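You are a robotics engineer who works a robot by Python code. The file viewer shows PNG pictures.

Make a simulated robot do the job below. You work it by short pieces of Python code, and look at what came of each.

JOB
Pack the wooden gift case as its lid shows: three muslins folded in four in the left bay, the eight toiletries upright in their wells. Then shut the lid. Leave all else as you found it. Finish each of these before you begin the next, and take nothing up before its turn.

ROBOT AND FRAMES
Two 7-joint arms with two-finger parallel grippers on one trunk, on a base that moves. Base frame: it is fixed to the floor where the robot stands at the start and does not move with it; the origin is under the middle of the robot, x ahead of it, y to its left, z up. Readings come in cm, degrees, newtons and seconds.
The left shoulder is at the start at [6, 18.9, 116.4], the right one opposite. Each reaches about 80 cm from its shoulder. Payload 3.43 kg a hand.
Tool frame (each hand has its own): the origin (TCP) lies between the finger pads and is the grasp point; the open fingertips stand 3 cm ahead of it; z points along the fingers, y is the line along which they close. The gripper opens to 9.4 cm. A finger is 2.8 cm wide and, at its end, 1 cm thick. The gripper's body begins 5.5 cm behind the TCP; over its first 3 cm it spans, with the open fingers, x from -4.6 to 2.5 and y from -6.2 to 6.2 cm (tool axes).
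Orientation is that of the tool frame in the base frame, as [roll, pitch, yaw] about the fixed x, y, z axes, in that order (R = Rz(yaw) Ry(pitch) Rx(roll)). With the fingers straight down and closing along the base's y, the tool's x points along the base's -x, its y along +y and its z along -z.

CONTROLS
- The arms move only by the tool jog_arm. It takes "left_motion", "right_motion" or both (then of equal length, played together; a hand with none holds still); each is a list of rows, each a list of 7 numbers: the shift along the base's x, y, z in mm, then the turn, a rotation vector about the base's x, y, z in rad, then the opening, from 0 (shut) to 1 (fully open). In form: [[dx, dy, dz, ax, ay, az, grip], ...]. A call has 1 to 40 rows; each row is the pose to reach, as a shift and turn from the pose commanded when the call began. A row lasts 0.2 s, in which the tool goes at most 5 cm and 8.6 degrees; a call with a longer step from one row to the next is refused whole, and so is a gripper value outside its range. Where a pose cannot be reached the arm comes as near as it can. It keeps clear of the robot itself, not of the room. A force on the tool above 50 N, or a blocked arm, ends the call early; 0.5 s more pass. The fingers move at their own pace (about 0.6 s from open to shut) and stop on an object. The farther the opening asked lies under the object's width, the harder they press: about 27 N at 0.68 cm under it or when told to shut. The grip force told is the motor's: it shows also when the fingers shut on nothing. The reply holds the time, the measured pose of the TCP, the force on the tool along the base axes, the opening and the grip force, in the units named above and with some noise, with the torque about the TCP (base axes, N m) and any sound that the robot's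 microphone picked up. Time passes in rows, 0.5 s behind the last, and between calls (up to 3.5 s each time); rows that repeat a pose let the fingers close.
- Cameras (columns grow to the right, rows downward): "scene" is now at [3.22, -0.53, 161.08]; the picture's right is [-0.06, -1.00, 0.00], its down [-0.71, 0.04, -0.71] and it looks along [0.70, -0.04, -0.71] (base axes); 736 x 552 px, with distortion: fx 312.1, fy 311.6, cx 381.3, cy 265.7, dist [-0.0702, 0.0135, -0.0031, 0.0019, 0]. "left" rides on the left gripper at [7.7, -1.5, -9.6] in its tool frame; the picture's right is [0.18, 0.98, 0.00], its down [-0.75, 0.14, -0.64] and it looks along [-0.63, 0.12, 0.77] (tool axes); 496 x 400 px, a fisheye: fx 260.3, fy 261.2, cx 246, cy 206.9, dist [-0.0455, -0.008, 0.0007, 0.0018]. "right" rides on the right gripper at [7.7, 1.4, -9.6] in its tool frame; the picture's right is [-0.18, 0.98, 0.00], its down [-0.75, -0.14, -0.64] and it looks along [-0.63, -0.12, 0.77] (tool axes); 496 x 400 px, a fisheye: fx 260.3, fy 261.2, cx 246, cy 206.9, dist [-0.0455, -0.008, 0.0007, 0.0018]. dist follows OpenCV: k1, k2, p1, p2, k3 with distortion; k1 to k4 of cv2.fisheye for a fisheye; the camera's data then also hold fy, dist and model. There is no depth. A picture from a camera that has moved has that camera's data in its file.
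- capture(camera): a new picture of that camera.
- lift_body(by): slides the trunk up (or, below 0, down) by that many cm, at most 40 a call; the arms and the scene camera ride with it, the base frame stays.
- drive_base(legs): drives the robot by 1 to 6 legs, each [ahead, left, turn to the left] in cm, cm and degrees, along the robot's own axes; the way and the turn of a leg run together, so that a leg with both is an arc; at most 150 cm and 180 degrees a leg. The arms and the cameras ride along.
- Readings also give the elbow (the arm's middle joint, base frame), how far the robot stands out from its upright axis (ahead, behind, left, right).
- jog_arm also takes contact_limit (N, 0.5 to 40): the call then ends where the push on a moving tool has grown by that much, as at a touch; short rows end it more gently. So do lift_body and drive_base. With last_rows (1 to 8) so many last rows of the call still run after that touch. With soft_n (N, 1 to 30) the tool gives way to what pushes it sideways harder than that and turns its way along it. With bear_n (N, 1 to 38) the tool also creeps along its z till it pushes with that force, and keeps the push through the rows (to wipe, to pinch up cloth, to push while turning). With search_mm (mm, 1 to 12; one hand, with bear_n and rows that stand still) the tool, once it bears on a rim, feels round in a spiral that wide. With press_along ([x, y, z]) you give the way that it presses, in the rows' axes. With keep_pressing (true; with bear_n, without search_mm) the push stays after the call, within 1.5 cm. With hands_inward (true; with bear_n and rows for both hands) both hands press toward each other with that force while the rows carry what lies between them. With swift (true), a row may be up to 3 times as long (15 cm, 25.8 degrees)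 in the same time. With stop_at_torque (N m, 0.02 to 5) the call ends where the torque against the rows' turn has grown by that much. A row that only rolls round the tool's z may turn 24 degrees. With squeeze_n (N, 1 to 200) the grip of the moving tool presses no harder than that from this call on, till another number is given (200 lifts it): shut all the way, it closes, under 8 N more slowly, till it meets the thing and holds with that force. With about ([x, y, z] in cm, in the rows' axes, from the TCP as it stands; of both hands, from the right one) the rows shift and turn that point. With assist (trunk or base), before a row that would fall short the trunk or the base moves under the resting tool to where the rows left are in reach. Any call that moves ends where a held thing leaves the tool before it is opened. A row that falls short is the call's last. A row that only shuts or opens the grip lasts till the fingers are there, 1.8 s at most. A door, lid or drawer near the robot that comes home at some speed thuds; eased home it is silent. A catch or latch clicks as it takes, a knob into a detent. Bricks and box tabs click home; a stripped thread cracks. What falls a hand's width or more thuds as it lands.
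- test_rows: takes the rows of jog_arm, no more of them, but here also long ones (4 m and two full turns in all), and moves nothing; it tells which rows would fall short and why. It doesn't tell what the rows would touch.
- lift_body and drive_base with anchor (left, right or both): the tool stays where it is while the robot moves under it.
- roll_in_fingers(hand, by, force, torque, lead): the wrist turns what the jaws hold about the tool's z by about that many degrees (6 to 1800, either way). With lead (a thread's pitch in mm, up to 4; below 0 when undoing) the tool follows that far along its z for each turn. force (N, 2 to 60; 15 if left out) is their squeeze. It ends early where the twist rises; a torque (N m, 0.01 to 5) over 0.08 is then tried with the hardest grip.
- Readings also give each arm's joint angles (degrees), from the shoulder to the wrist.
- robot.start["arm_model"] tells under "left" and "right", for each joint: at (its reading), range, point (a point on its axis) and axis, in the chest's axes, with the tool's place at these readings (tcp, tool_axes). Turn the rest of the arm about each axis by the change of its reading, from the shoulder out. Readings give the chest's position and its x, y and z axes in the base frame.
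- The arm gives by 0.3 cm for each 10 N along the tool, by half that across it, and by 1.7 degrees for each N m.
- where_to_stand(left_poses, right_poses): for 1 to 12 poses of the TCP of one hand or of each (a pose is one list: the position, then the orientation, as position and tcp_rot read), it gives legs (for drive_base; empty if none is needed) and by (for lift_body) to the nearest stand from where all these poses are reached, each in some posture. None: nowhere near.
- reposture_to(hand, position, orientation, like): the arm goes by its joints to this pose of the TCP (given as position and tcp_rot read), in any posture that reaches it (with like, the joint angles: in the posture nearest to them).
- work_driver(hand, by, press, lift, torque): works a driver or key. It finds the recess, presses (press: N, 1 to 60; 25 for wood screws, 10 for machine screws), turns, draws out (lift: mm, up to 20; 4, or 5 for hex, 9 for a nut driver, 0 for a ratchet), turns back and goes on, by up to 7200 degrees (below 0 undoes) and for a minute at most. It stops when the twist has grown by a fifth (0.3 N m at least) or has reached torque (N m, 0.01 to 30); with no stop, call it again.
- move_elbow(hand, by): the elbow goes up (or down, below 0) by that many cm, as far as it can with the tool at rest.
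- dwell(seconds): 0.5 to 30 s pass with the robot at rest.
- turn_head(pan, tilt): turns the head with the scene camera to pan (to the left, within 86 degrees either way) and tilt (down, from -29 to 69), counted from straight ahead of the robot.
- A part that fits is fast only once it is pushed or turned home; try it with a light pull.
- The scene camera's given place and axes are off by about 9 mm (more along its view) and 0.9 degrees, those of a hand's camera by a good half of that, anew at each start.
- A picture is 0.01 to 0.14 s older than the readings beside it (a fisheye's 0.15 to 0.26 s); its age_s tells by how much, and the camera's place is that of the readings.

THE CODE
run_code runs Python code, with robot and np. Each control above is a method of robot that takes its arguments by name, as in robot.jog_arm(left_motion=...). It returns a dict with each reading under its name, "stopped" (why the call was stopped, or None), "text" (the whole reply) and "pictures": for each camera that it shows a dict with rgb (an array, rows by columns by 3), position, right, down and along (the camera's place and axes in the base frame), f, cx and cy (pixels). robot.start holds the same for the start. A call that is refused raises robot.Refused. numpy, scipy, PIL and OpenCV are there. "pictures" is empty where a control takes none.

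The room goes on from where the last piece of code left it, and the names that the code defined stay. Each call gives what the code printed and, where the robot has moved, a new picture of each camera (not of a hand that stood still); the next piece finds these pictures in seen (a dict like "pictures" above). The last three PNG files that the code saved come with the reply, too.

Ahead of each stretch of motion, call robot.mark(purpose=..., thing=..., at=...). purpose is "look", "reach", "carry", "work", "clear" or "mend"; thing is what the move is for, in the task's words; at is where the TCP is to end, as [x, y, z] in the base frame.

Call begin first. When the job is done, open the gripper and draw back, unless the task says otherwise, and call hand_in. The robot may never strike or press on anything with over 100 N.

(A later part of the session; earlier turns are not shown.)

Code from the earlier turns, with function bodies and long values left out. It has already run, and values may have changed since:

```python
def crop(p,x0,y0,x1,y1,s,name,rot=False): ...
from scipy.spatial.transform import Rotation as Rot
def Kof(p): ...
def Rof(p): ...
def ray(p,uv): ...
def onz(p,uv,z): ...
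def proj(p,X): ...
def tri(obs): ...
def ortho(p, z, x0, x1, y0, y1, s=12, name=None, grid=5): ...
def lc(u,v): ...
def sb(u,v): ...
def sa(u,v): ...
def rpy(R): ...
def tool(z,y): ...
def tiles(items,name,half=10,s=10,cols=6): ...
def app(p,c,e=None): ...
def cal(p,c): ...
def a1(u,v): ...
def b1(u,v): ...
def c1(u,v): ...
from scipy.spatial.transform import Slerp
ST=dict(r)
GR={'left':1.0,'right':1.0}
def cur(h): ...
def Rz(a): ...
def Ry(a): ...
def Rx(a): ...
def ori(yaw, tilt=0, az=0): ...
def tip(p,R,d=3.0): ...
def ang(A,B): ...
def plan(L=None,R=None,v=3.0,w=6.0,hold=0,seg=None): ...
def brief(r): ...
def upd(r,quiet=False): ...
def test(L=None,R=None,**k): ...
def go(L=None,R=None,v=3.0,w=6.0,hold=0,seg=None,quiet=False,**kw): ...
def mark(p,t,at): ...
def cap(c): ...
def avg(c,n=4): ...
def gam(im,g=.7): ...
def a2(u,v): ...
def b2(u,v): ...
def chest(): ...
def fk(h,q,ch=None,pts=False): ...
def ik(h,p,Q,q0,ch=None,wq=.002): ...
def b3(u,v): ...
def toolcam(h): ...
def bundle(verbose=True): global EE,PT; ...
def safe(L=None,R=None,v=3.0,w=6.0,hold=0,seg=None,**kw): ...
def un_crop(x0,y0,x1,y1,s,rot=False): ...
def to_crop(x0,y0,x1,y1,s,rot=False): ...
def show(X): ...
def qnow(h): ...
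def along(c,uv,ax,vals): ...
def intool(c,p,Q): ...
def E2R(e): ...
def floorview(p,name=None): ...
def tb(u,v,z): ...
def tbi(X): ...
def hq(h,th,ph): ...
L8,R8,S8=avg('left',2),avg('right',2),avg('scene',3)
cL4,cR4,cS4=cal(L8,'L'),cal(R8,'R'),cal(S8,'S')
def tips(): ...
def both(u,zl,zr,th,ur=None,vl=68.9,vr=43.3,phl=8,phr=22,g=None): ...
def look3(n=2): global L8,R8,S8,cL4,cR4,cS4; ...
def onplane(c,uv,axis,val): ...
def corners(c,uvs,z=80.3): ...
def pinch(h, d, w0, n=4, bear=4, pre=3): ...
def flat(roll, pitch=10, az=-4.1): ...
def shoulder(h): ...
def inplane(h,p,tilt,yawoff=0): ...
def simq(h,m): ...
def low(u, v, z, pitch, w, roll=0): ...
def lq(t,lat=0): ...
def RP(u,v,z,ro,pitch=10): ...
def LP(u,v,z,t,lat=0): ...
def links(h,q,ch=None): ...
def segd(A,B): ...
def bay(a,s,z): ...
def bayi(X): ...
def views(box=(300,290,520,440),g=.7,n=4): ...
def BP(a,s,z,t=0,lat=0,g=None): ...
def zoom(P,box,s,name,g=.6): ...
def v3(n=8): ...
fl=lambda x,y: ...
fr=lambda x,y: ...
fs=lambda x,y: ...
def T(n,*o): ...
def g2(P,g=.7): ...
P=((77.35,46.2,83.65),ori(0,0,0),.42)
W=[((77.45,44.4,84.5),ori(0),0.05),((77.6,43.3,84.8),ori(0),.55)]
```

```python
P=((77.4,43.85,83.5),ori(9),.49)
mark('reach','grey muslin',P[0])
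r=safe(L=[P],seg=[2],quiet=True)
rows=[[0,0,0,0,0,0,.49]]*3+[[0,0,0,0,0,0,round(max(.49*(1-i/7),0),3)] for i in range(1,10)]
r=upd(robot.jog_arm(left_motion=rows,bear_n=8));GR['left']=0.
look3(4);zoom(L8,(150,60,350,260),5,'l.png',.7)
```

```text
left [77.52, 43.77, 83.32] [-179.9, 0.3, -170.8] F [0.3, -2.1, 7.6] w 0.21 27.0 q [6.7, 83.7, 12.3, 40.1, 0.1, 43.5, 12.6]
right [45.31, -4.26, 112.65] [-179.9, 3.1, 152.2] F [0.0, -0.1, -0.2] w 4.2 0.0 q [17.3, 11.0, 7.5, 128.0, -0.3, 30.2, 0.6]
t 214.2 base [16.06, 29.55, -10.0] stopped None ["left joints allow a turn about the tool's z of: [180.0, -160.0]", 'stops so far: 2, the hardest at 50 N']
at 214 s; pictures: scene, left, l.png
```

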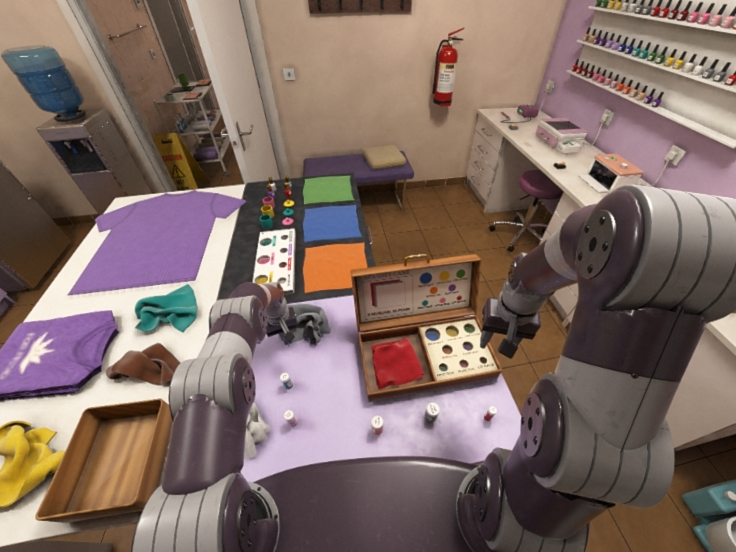

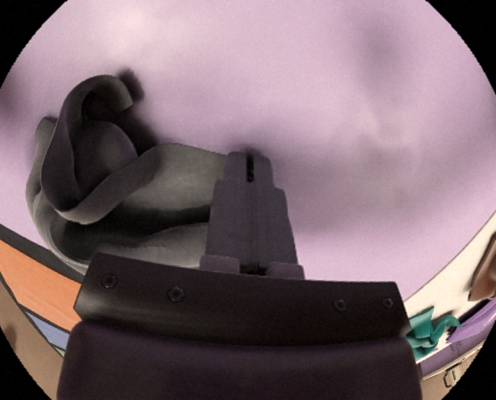

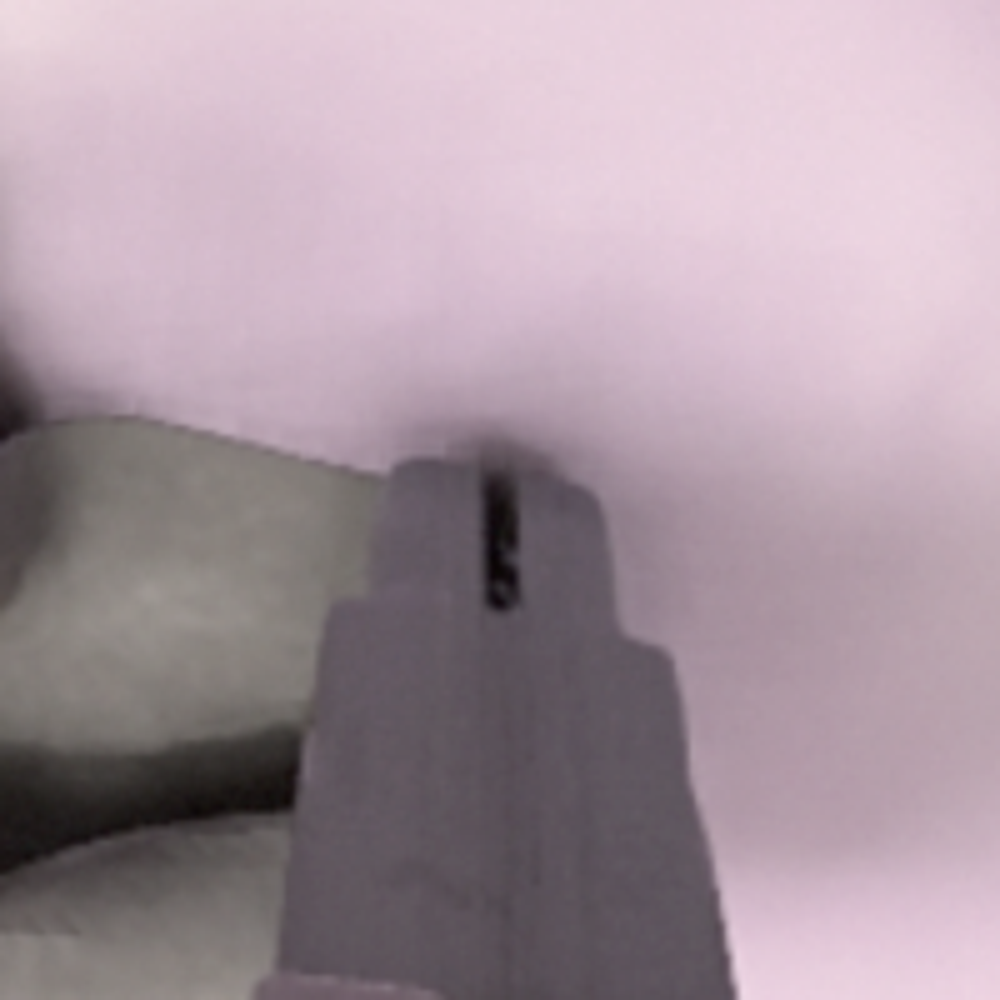

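```python
W=[((76.5,43.5,92),ori(5,5,-4)),((73,44,110),ori(-15,24,-4)),((70,46,126),ori(-35,38,-4))]
m=plan(L=W,v=3.6);print(robot.test_rows(**m)['text'],simq('left',m)[-1])
mark('carry','grey muslin',W[-1][0])
r=safe(L=W,v=3.6)
views(box=(200,200,400,420))
```

```text
every row is in reach ([10.0, -4.0, 26.0, 101.0, 7.0, 20.0, -41.0], 0.0)
left [69.84, 46.07, 125.68] [158.2, 31.6, 138.9] F [0.3, 0.2, -0.7] w 0.21 26.6 q [9.9, -4.7, 25.8, 101.8, 6.4, 19.5, -39.9]
right [45.38, -4.19, 112.67] [-179.8, 3.1, 152.2] F [0.4, -0.2, -0.2] w 4.2 0.1 q [17.3, 11.2, 7.5, 127.9, -0.3, 30.3, 0.6]
t 217.4 base [16.06, 29.56, -10.0] stopped None ["left joints allow a turn about the tool's z of: [130.0, -210.0]", 'stops so far: 2, the hardest at 50 N']
at 218 s; pictures: scene, left, l.png, r.png, s.png
```

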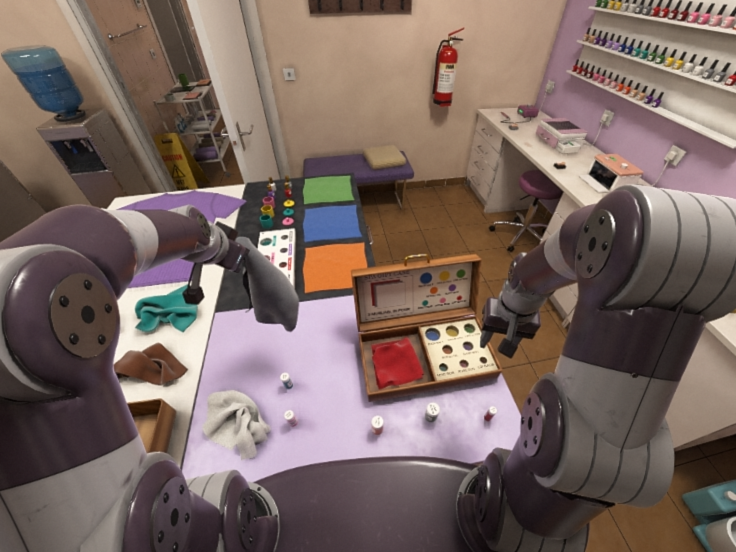

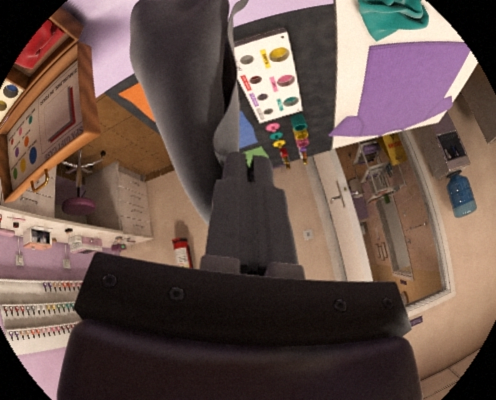

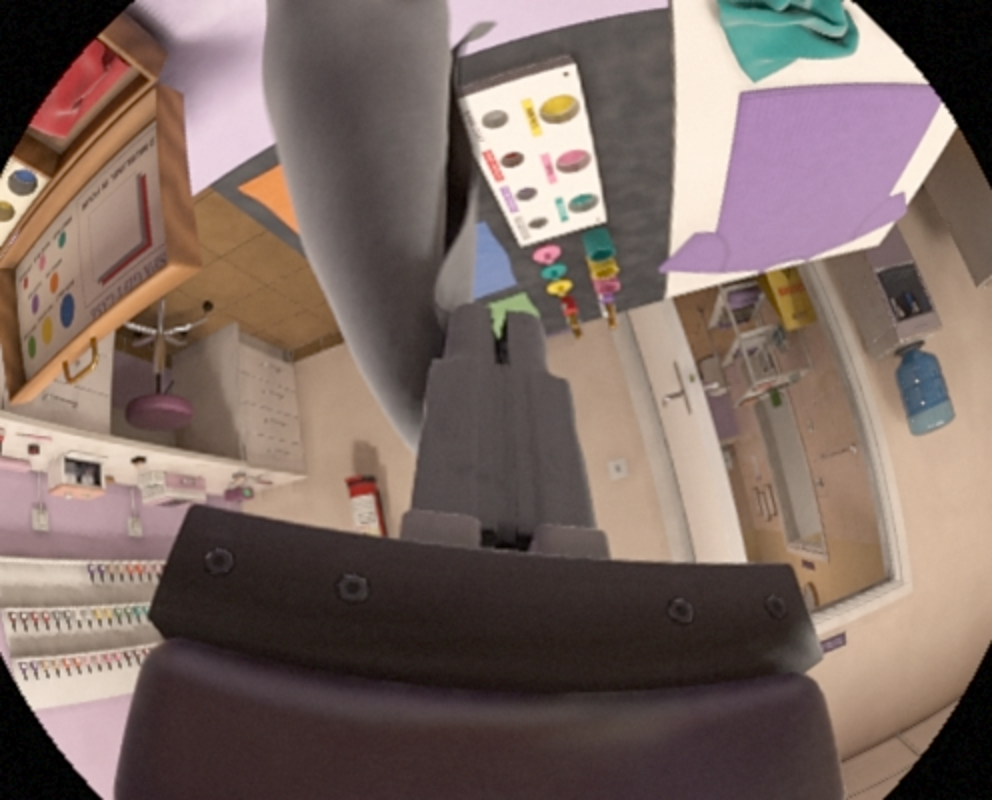

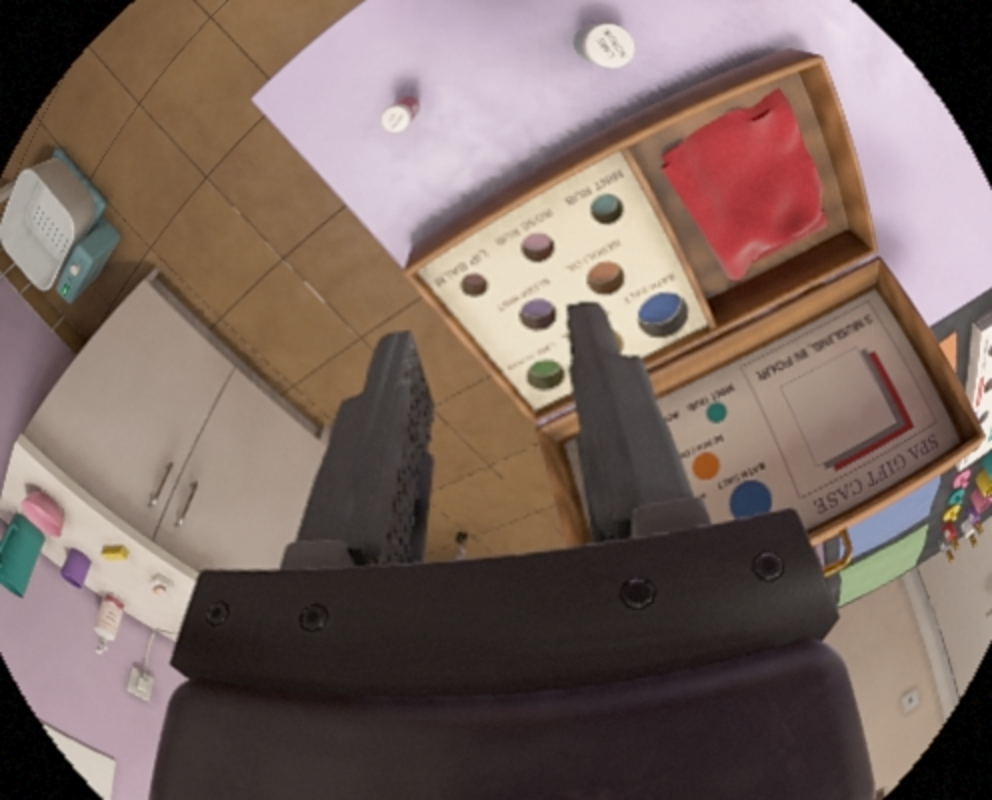

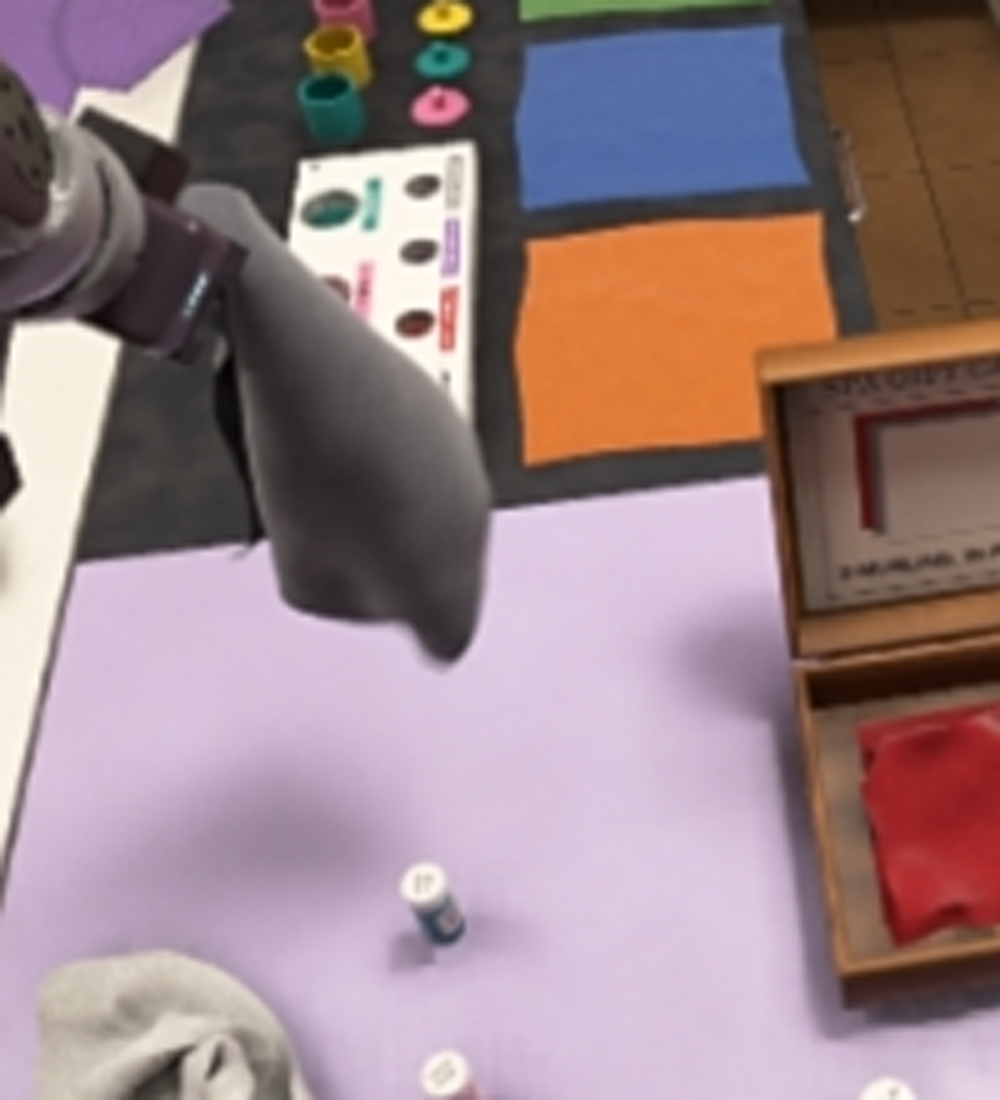

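```python
def legto(x,y,hd):
    b=np.array(ST['robot x, y, heading'],float);d=Rz(-b[2])@np.array([x-b[0],y-b[1],0]);a=hd-b[2]
    if abs(a)>.3:
        h=np.radians(a)/2;d=Rz(-a/2)@d*(h/np.sin(h))
    return [round(float(d[0]),1),round(float(d[1]),1),round(float(a),1)]
print(legto(-17.5,43.3,-4.1))
mark('carry','grey muslin',(36,53,126))
r=upd(robot.drive_base(legs=[legto(-17.5,43.3,-4.1)]))
def rel(x,y,z):
    b=np.array(ST['robot x, y, heading'],float);return Rz(b[2])@np.array([x,y,z])+[b[0],b[1],0]
for yaw in (50,80):
    WL=[(rel(48,10,138),ori(yaw,42,-15))];WR=[(rel(38,-17,116),ori(25,40,25),.5)]
    m=plan(L=WL,R=WR,v=3.5,w=7.5);print(len(m['left_motion']),robot.test_rows(**m)['text'],simq('left',m)[-1],simq('right',m)[-1])
views(box=(200,200,400,420))
```

```text
[-35.0, 9.5, 5.9]
left [35.33, 64.72, 125.54] [158.1, 31.5, 144.1] F [0.5, 0.3, -0.5] w 0.21 26.9 q [10.0, -4.6, 25.9, 101.7, 7.3, 19.4, -41.2]
right [15.85, 12.35, 112.58] [-179.9, 3.0, 157.9] F [0.4, -0.1, 0.3] w 4.2 0.0 q [17.3, 11.1, 7.5, 127.9, -0.3, 30.3, 0.6]
t 220.2 base [-17.52, 43.5, -4.4] stopped None ['stops so far: 2, the hardest at 50 N']
13 every row is in reach ([-12.0, -11.0, 15.0, 99.0, -1.0, 36.0, 67.0], 0.0) ([11.0, -18.0, 37.0, 130.0, 94.0, 25.0, -128.0], 0.0)
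17 every row is in reach ([-12.0, -11.0, 14.0, 99.0, -1.0, 36.0, 97.0], 0.0) ([11.0, -18.0, 37.0, 130.0, 94.0, 25.0, -128.0], 0.0)
at 222 s; pictures: scene, right, left, l.png, r.png, s.png
```

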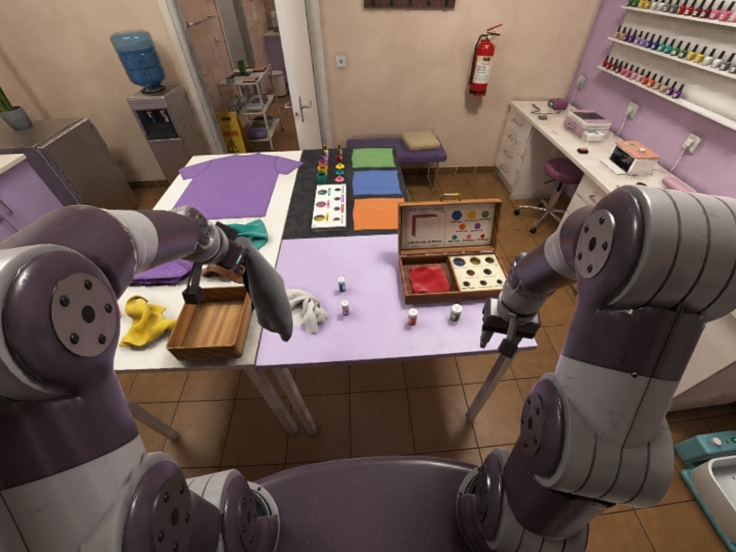

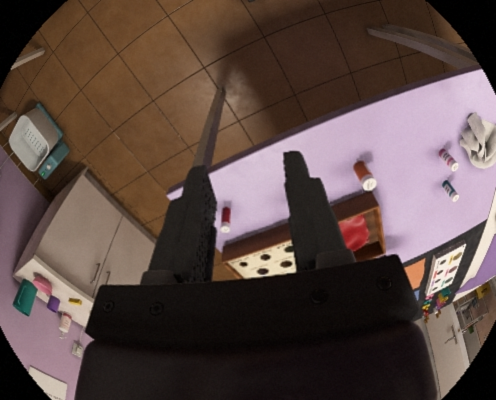

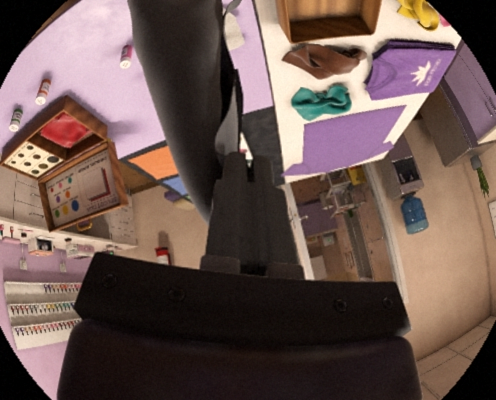

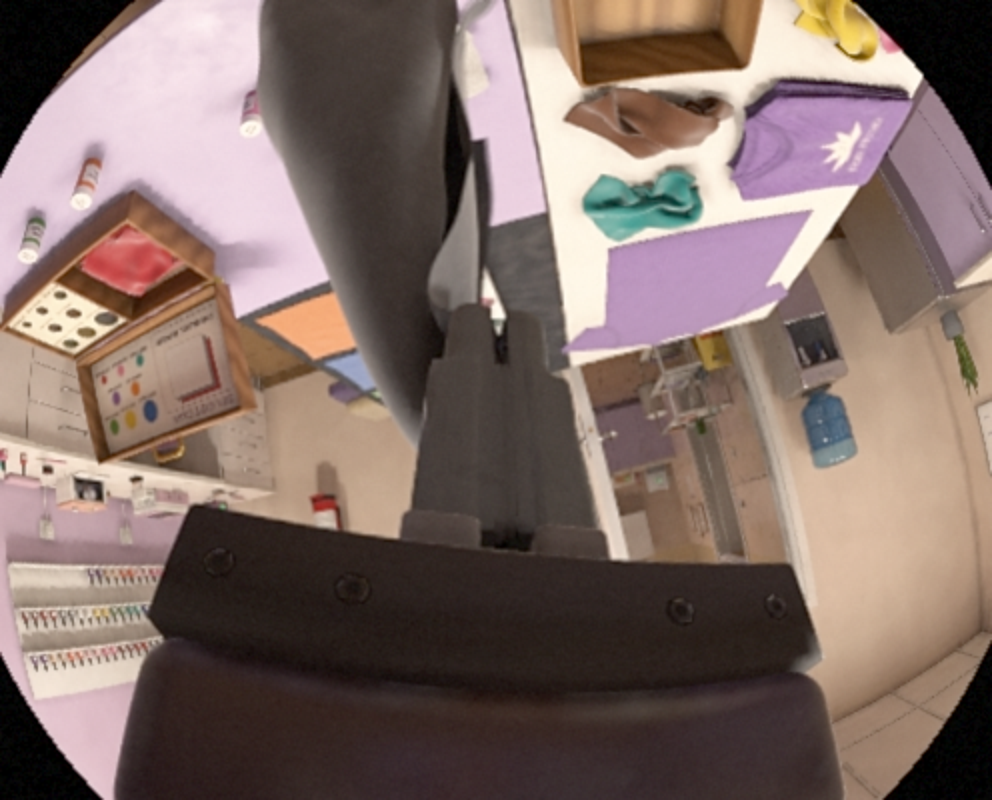

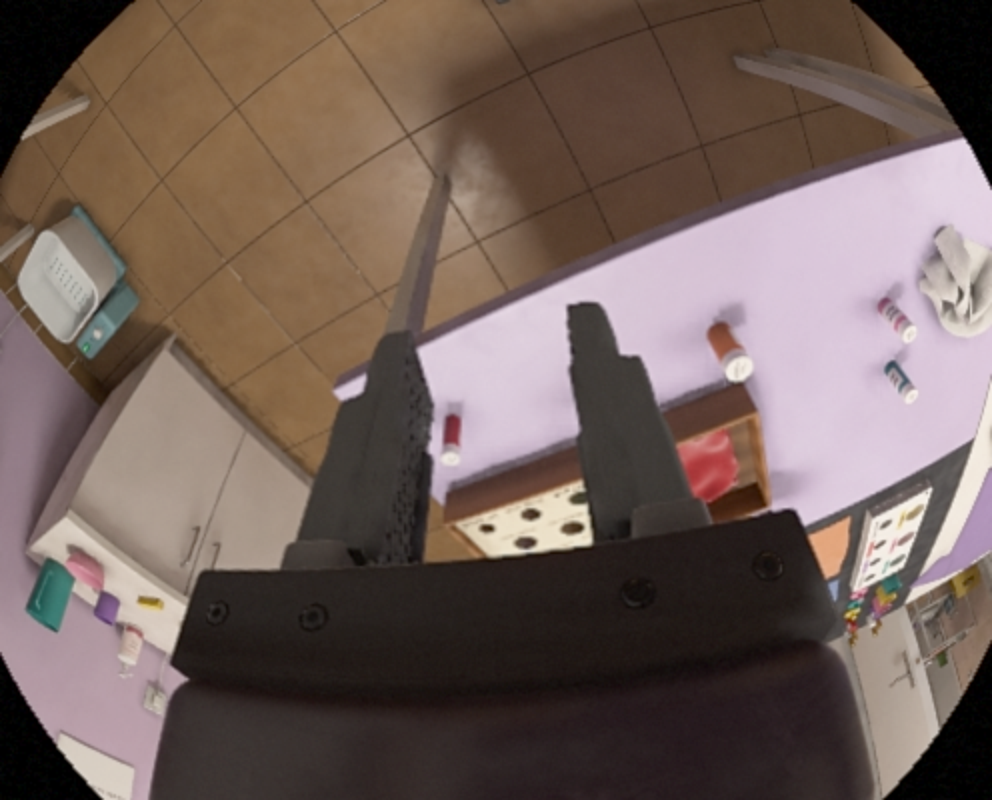

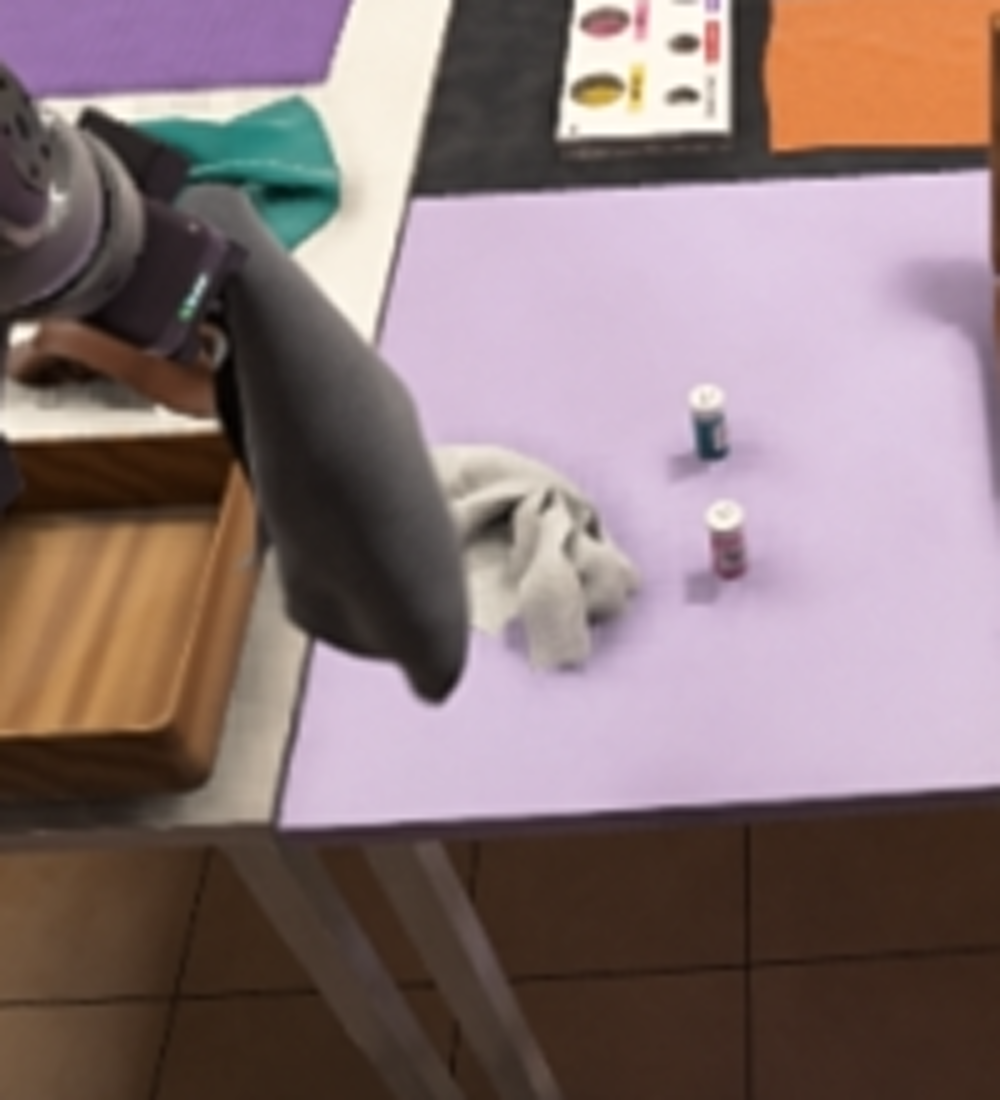

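```python
WL=[(rel(50,10,136),ori(80,40,-15))];WR=[(rel(43,-14,110),ori(20,25,20),.5)]
m=plan(L=WL,R=WR,v=3.5,w=7.5);print(len(m['left_motion']),robot.test_rows(**m)['text'],simq('left',m)[-1],simq('right',m)[-1])
mark('reach','grey muslin',WR[-1][0])
r=safe(L=WL,R=WR,v=3.5,w=7.5,hold=3)
views(box=(240,170,440,400))
```

```text
17 every row is in reach ([-11.0, -7.0, 16.0, 96.0, -0.0, 35.0, 96.0], 0.0) ([-4.0, -5.0, 45.0, 108.0, 49.0, 11.0, -67.0], 0.0)
left [32.87, 49.73, 136.07] [-140.2, -3.3, -101.0] F [0.2, 0.2, -0.8] w 0.21 26.9 q [-11.0, -6.9, 15.1, 96.3, -0.6, 35.4, 96.0]
right [24.06, 26.21, 110.1] [-179.8, 25.0, -159.8] F [0.1, -0.4, -0.5] w 4.8 0.1 q [-3.5, -4.0, 43.4, 109.9, 51.0, 11.1, -69.8]
t 229.6 base [-17.55, 43.51, -4.4] stopped None ["left joints allow a turn about the tool's z of: [260.0, -70.0]", "right joints allow a turn about the tool's z of: [290.0, -120.0]", 'stops so far: 2, the hardest at 50 N']
at 230 s; pictures: scene, right, left, l.png, r.png, s.png
```

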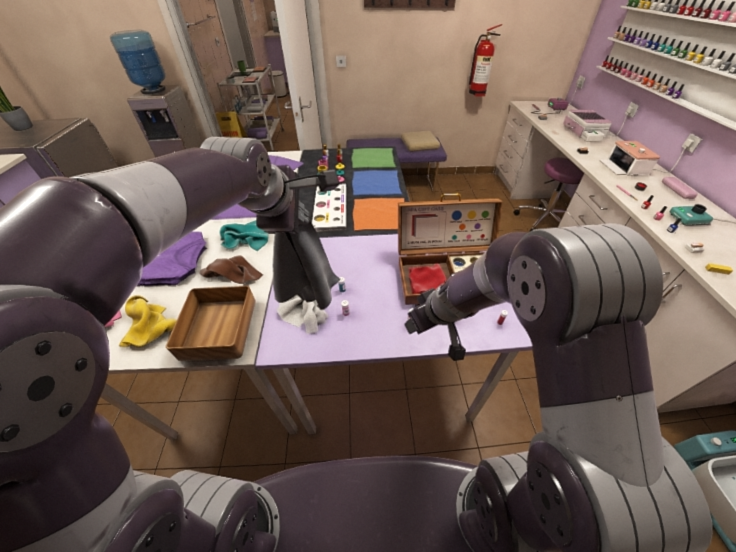

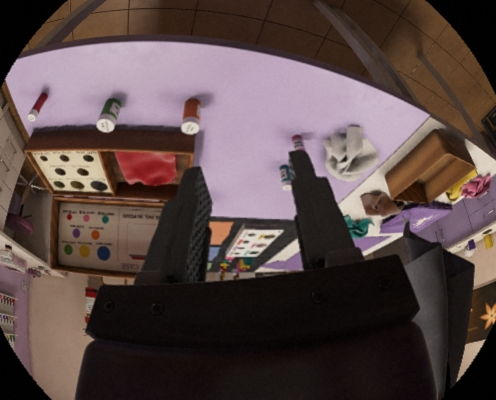

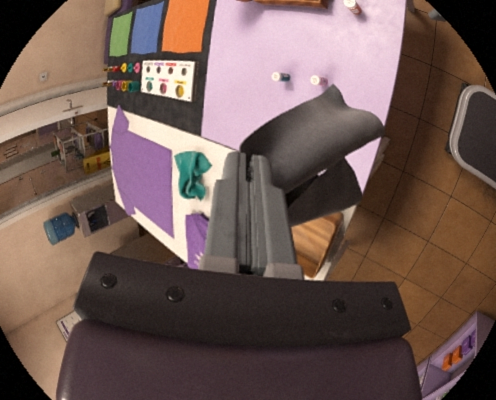

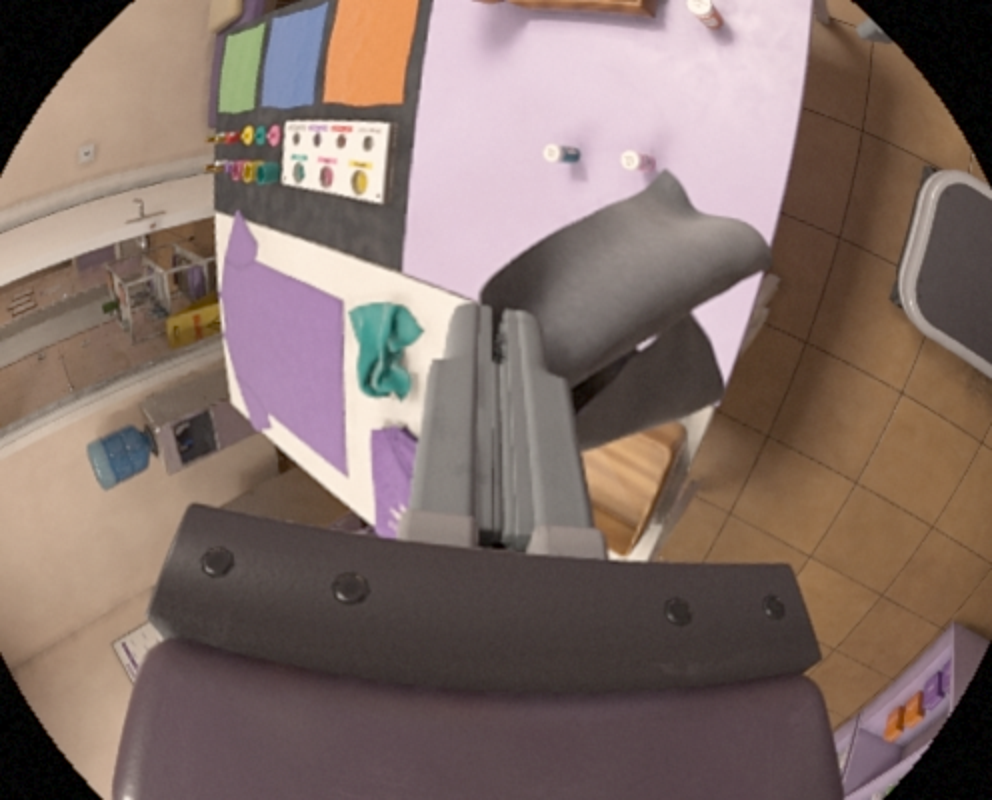

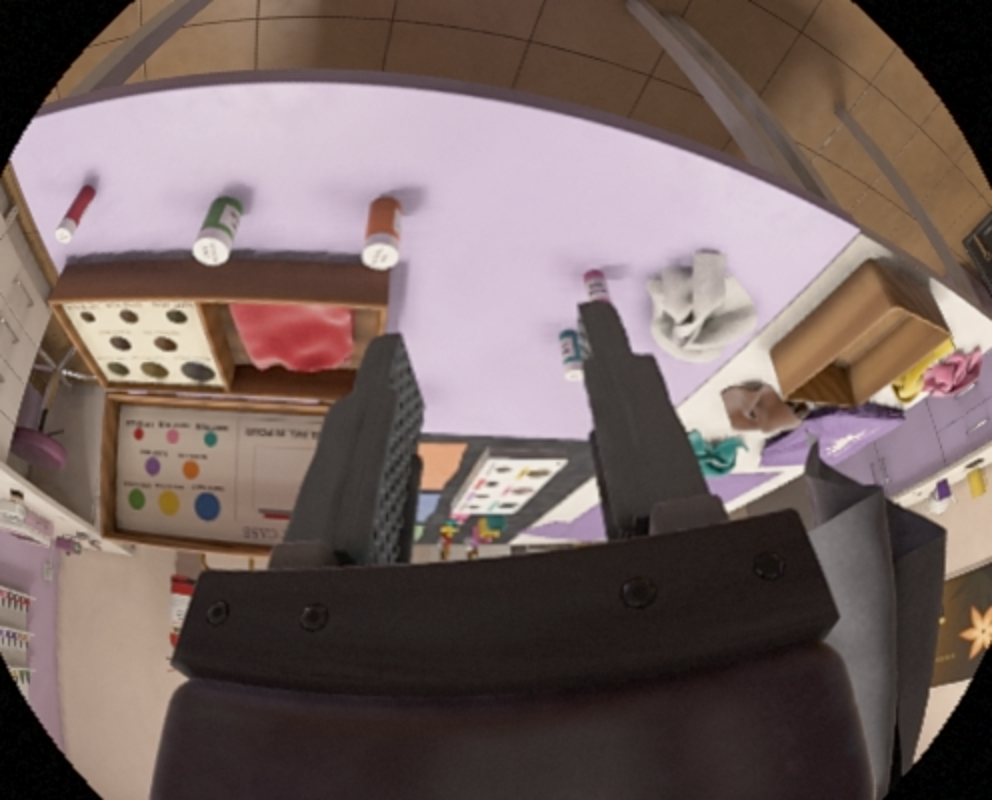

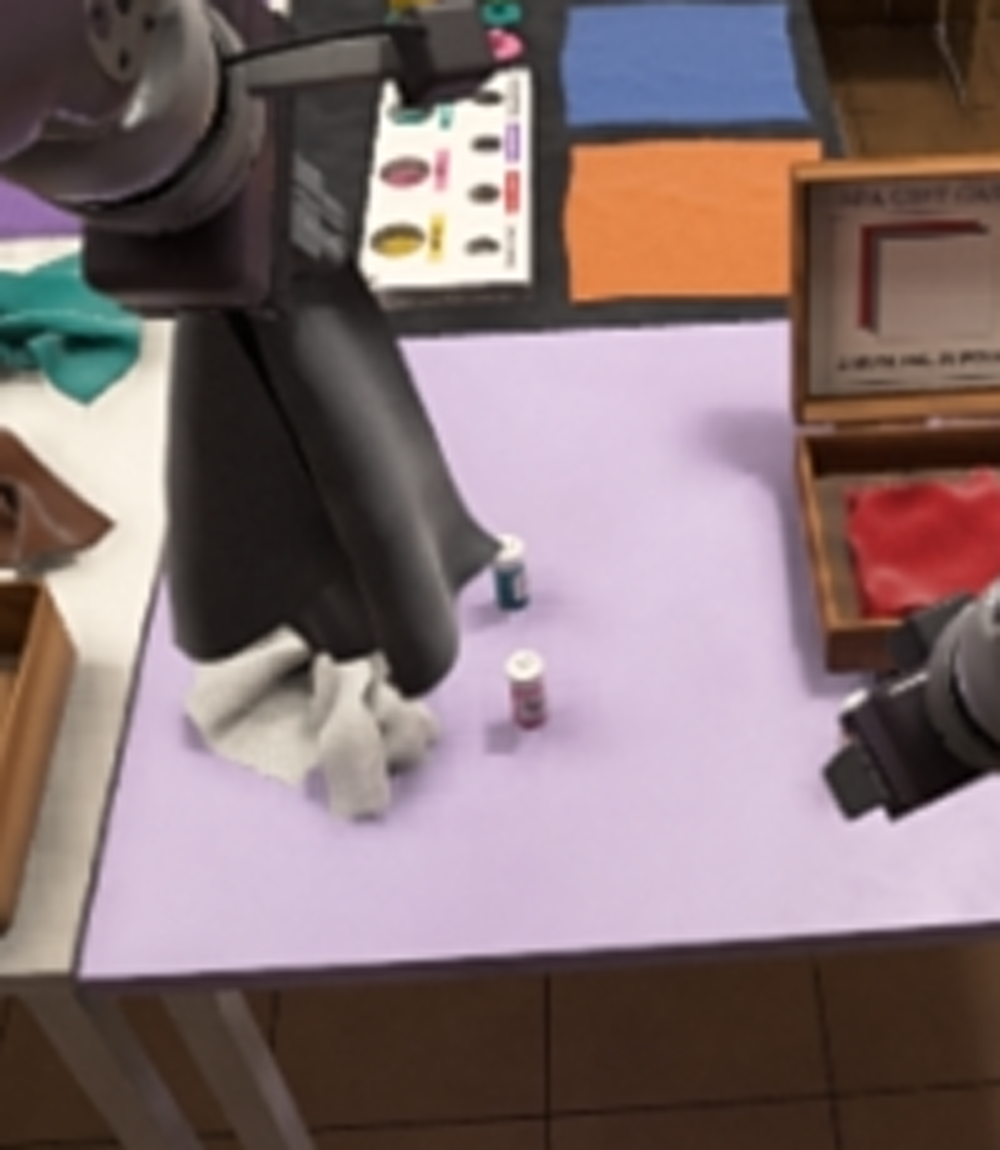

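```python
look3(10)
zoom(S8,(260,210,350,320),10,'s.png',.45);zoom(L8,(230,70,400,240),6,'l.png',.5);zoom(R8,(385,205,496,400),6,'r.png',.45)
```

```text
at 232 s; pictures: s.png, l.png, r.png
```

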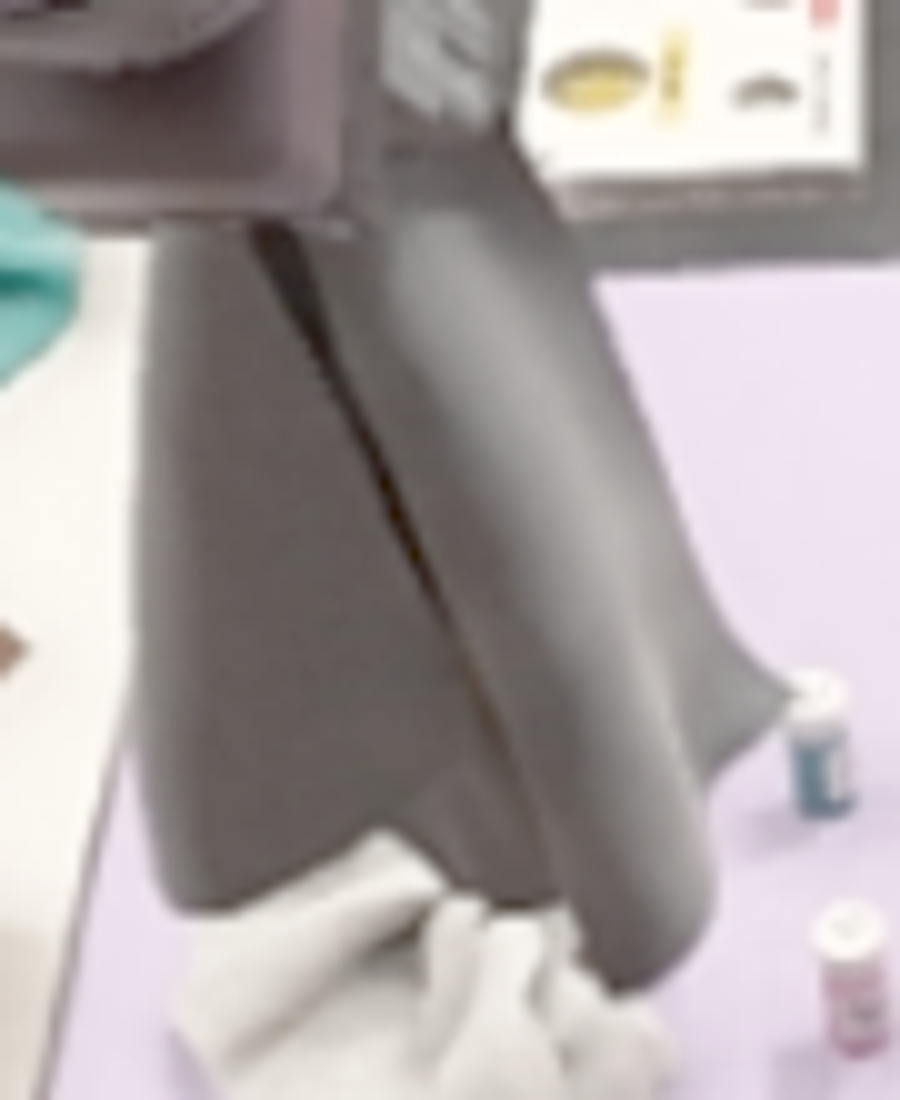

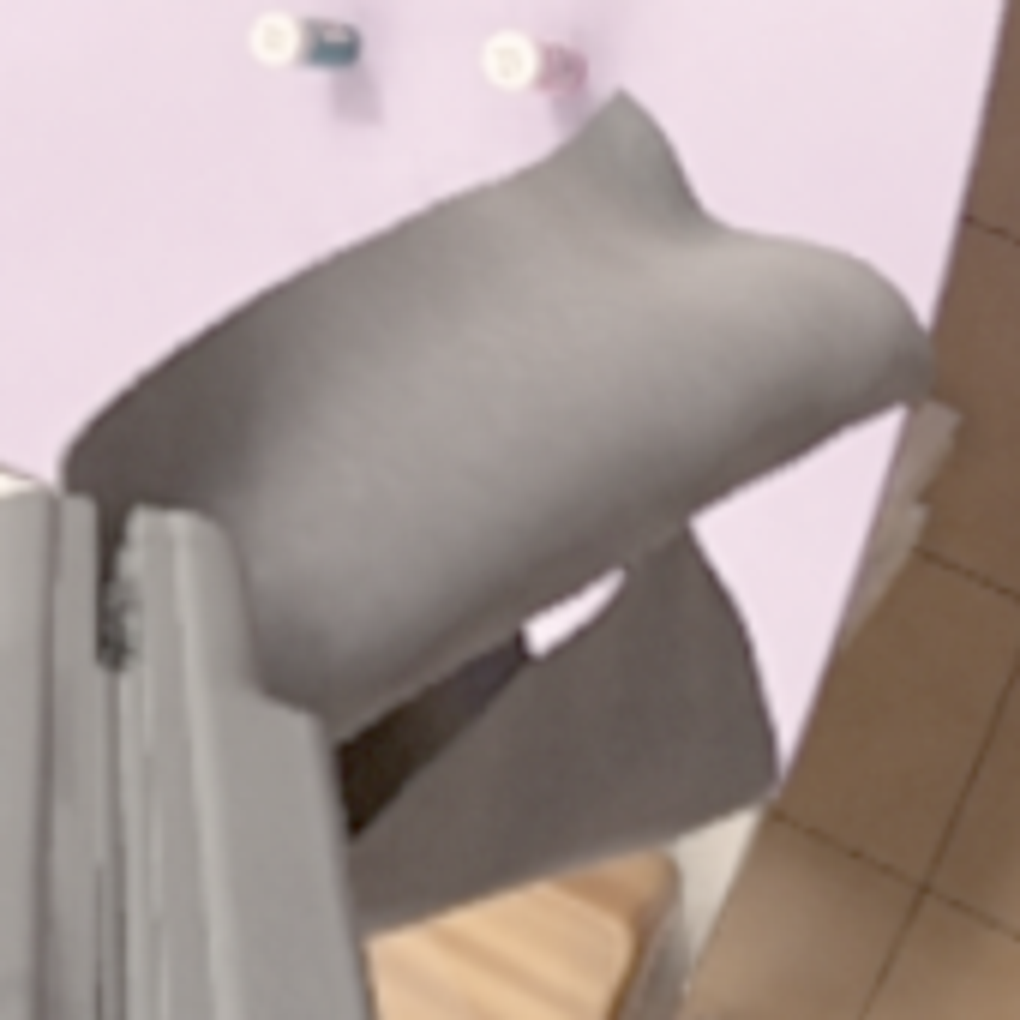

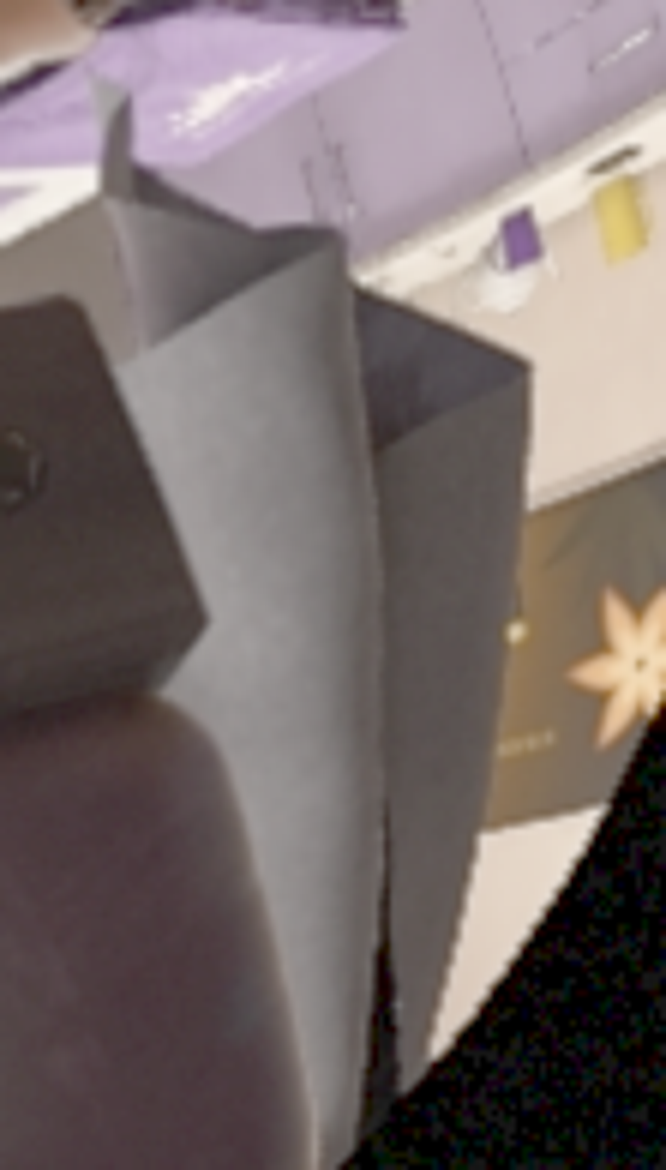

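```python
fl=lambda x,y:np.array([230+x/6,70+y/6]);fr=lambda x,y:np.array([385+x/6,205+y/6]);fs=lambda x,y:np.array([260+x/10,210+y/10])
A=cur('left')[0]+3*cur('left')[1][:,2];print('A',A)
def T(n,*o):
    X,e=tri(list(o));print(n,X,(X-A).round(1),round(np.linalg.norm(X-A),1),np.abs(e).max());return X
D=T('D',(cL4,fl(621,88)),(cS4,fs(800,692)))
T('right lobe',(cL4,fl(935,370)),(cS4,fs(630,990)),(cR4,fr(343,235)))
T('left lobe',(cL4,fl(778,790)),(cS4,fs(180,910)),(cR4,fr(530,365)))
T('B?',(cL4,fl(690,520)),(cS4,fs(480,755)))
T('notch',(cL4,fl(710,215)),(cS4,fs(705,795)))
print(proj(cR4,D))
```

```text
A [ 34.72973138  49.23334509 133.76897129]
D [ 37.77  43.7  112.08] [  3.   -5.5 -21.7] 22.6 0.4
right lobe [ 29.74  48.15 111.35] [ -5.   -1.1 -22.4] 23.0 3.1
left lobe [ 30.6   57.23 114.79] [ -4.1   8.  -19. ] 21.0 2.5
B? [ 33.5  51.2 116. ] [ -1.2   2.  -17.8] 17.9 3.7
notch [ 35.66  46.16 111.08] [  0.9  -3.1 -22.7] 22.9 0.0
[371.39874964 276.84889665]
at 232 s; pictures: none, as the robot has not moved
```

```python
pL,QL=cur('left');dD=D-pL
def mind(ql,qr):
    a=links('left',ql);b=links('right',qr)
    return min(segd(a[i],a[i+1],b[j],b[j+1]) for i in range(len(a)-1) for j in range(len(b)-1))
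def track(h,W,q0=None,n=8):
    p,Q=cur(h);q=qnow(h) if q0 is None else q0;e=0
    for P,R in W:
        sl=Slerp([0,1],Rot.from_matrix([Q,R]))
        for f in np.linspace(0,1,n+1)[1:]:
            q,e1=ik(h,p+(P-p)*f,sl(f).as_matrix(),q);e=max(e,e1)
        p,Q=P,R
    return q,e
for psi in (-50,-70,-90):
  for pos in [(46,4,134),(44,0,128),(40,4,130)]:
    P=rel(*pos);ql,el=track('left',[(P,Rz(psi)@QL)],n=5)
    Dn=P+Rz(psi)@dD
    az=130+psi-12;Q=ori(az,55,az);qr,er=track('right',[(Dn-8*Q[:,2],Q),(Dn,Q)],n=5)
    print(psi,pos,ql,el,'|',qr,er,round(mind(ql,qr),1))
```

```text
Traceback (most recent call last):
  File "code126", line 18, in <module>
    print(psi,pos,ql,el,'|',qr,er,round(mind(ql,qr),1))
                                        ~~~~^^^^^^^
  File "code126", line 4, in mind
    return min(segd(a[i],a[i+1],b[j],b[j+1]) for i in range(len(a)-1) for j in range(len(b)-1))
  File "code126", line 4, in <genexpr>
    return min(segd(a[i],a[i+1],b[j],b[j+1]) for i in range(len(a)-1) for j in range(len(b)-1))
               ~~~~^^^^^^^^^^^^^^^^^^^^^^^^^
TypeError: segd() takes 2 positional arguments but 4 were given
at 232 s; pictures: none, as the robot has not moved
```

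```python
def mind(ql,qr): return segd(links('left',ql),links('right',qr))
for psi in (-50,-70,-90):
  for pos in [(46,4,134),(44,0,128),(40,4,130)]:
    P=rel(*pos);ql,el=track('left',[(P,Rz(psi)@QL)],n=5)
    Dn=P+Rz(psi)@dD
    az=130+psi-12;Q=ori(az,55,az);qr,er=track('right',[(Dn-8*Q[:,2],Q),(Dn,Q)],n=5)
    print(psi,pos,ql,el,'|',qr,er,mind(ql,qr))
```

```text
-50 (46, 4, 134) [-5. -4. 20. 92. 40. 55. 21.] 0 | [   1.   42.   -5.  127.   95.   52. -160.] 0.32 (28.3, 6, 4)
-50 (44, 0, 128) [-13.  -9.  31.  97.  45.  42.  18.] 0 | [   8.   40.   16.  117.   95.   54. -172.] 0.47 (27.1, 6, 4)
-50 (40, 4, 130) [ -6. -18.  29. 105.  45.  48.  15.] 0 | [   1.   21.   39.  114.  102.   53. -172.] 0.04 (27.6, 6, 4)
-70 (46, 4, 134) [ -6.  15. -12. 111.  45.  55.  -0.] 4.48 | [  -7.   -8.   65.  101.  119.   42. -157.] 0 (25.8, 6, 6)
-70 (44, 0, 128) [ -9.  19. -11. 113.  48.  55.  -4.] 0.21 | [   2.   -6.   80.   93.  116.   48. -166.] 0 (28.6, 6, 4)
-70 (40, 4, 130) [ -5.  10. -12. 124.  48.  55.  -7.] 1.85 | [  -9.  -11.   74.  108.  131.   49. -172.] 0 (27.1, 6, 4)
-90 (46, 4, 134) [ -8.  17. -12. 113.  44.  55. -16.] 9.66 | [ -23.  -18.   71.  108.  164.   36. -172.] 0.98 (22.9, 6, 6)
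-90 (44, 0, 128) [-11.  22. -12. 115.  47.  55. -18.] 5.4 | [ -13.  -18.   87.  101.  155.   45. -172.] 2.52 (25.6, 6, 6)
-90 (40, 4, 130) [ -8.  13. -12. 124.  46.  55. -21.] 6.73 | [ -24.  -18.   77.  114.  164.   47. -172.] 3.38 (24.5, 6, 6)
at 232 s; pictures: none, as the robot has not moved
```

```python
for psi,dt,pos,az,tl in [(-62,0,(46,0,130),50,55),(-62,-8,(48,0,132),50,55),(-62,-8,(50,0,132),48,58),(-70,-10,(48,-2,131),45,58),(-70,-10,(50,-4,131),45,58)]:
    P=rel(*pos);Qn=Rz(psi)@ori(80,40+dt,-15);Dn=P+3*Qn[:,2]+Rz(psi)@(D-A)
    Q=ori(az,tl,az)
    m=plan(L=[(P,Qn),(P,Qn)],R=[(Dn-9*Q[:,2],Q),(Dn,Q)],v=3.5,w=7.5)
    ql=simq('left',m)[-1];qr=simq('right',m)[-1]
    print(psi,pos,robot.test_rows(**m)['text'][:170],ql,qr,mind(ql[0],qr[0]))
```

```text
-62 (46, 0, 130) every row is in reach ([-9.0, 2.0, 21.0, 91.0, 45.0, 55.0, 9.0], 0.0) ([3.0, -4.0, 75.0, 89.0, 107.0, 47.0, -157.0], 0.0) (28.8, 6, 6)
-62 (48, 0, 132) left hand would fall short: row 9, 10, 11, 12 (row 9: joint 6 at its end (1 is at the shoulder); short by 0.1 cm and 6.0 degrees; another posture of the arm reaches the l ([-13.0, 21.0, -12.0, 101.0, 33.0, 55.0, 20.0], 1.53) ([3.0, -5.0, 74.0, 86.0, 103.0, 45.0, -150.0], 0.0) (28.0, 6, 6)
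-62 (50, 0, 132) left hand would fall short: row 8, 9, 10, 11, 12 (row 8: joint 6 at its end (1 is at the shoulder); short by 0.2 cm and 3.0 degrees; another posture of the arm reaches th ([-12.0, 24.0, -12.0, 98.0, 33.0, 55.0, 20.0], 2.01) ([3.0, -3.0, 76.0, 80.0, 106.0, 46.0, -150.0], 0.0) (27.7, 6, 6)
-70 (48, -2, 131) left hand would fall short: row 10, 11, 12, 13, 14 (row 10: joint 6 at its end (1 is at the shoulder); short by 0.3 cm and 7.0 degrees; another posture of the arm reaches ([-16.0, 23.0, -12.0, 100.0, 32.0, 55.0, 16.0], 2.58) ([5.0, -3.0, 74.0, 91.0, 114.0, 49.0, -160.0], 0.0) (27.9, 6, 4)
-70 (50, -4, 131) left hand would fall short: row 10, 11, 12, 13, 14 (row 10: joint 6 at its end (1 is at the shoulder); short by 0.5 cm and 8.0 degrees; another posture of the arm reaches ([-17.0, 27.0, -12.0, 95.0, 32.0, 55.0, 18.0], 2.87) ([9.0, -2.0, 77.0, 83.0, 106.0, 49.0, -154.0], 0.0) (28.5, 6, 6)
at 232 s; pictures: scene
```

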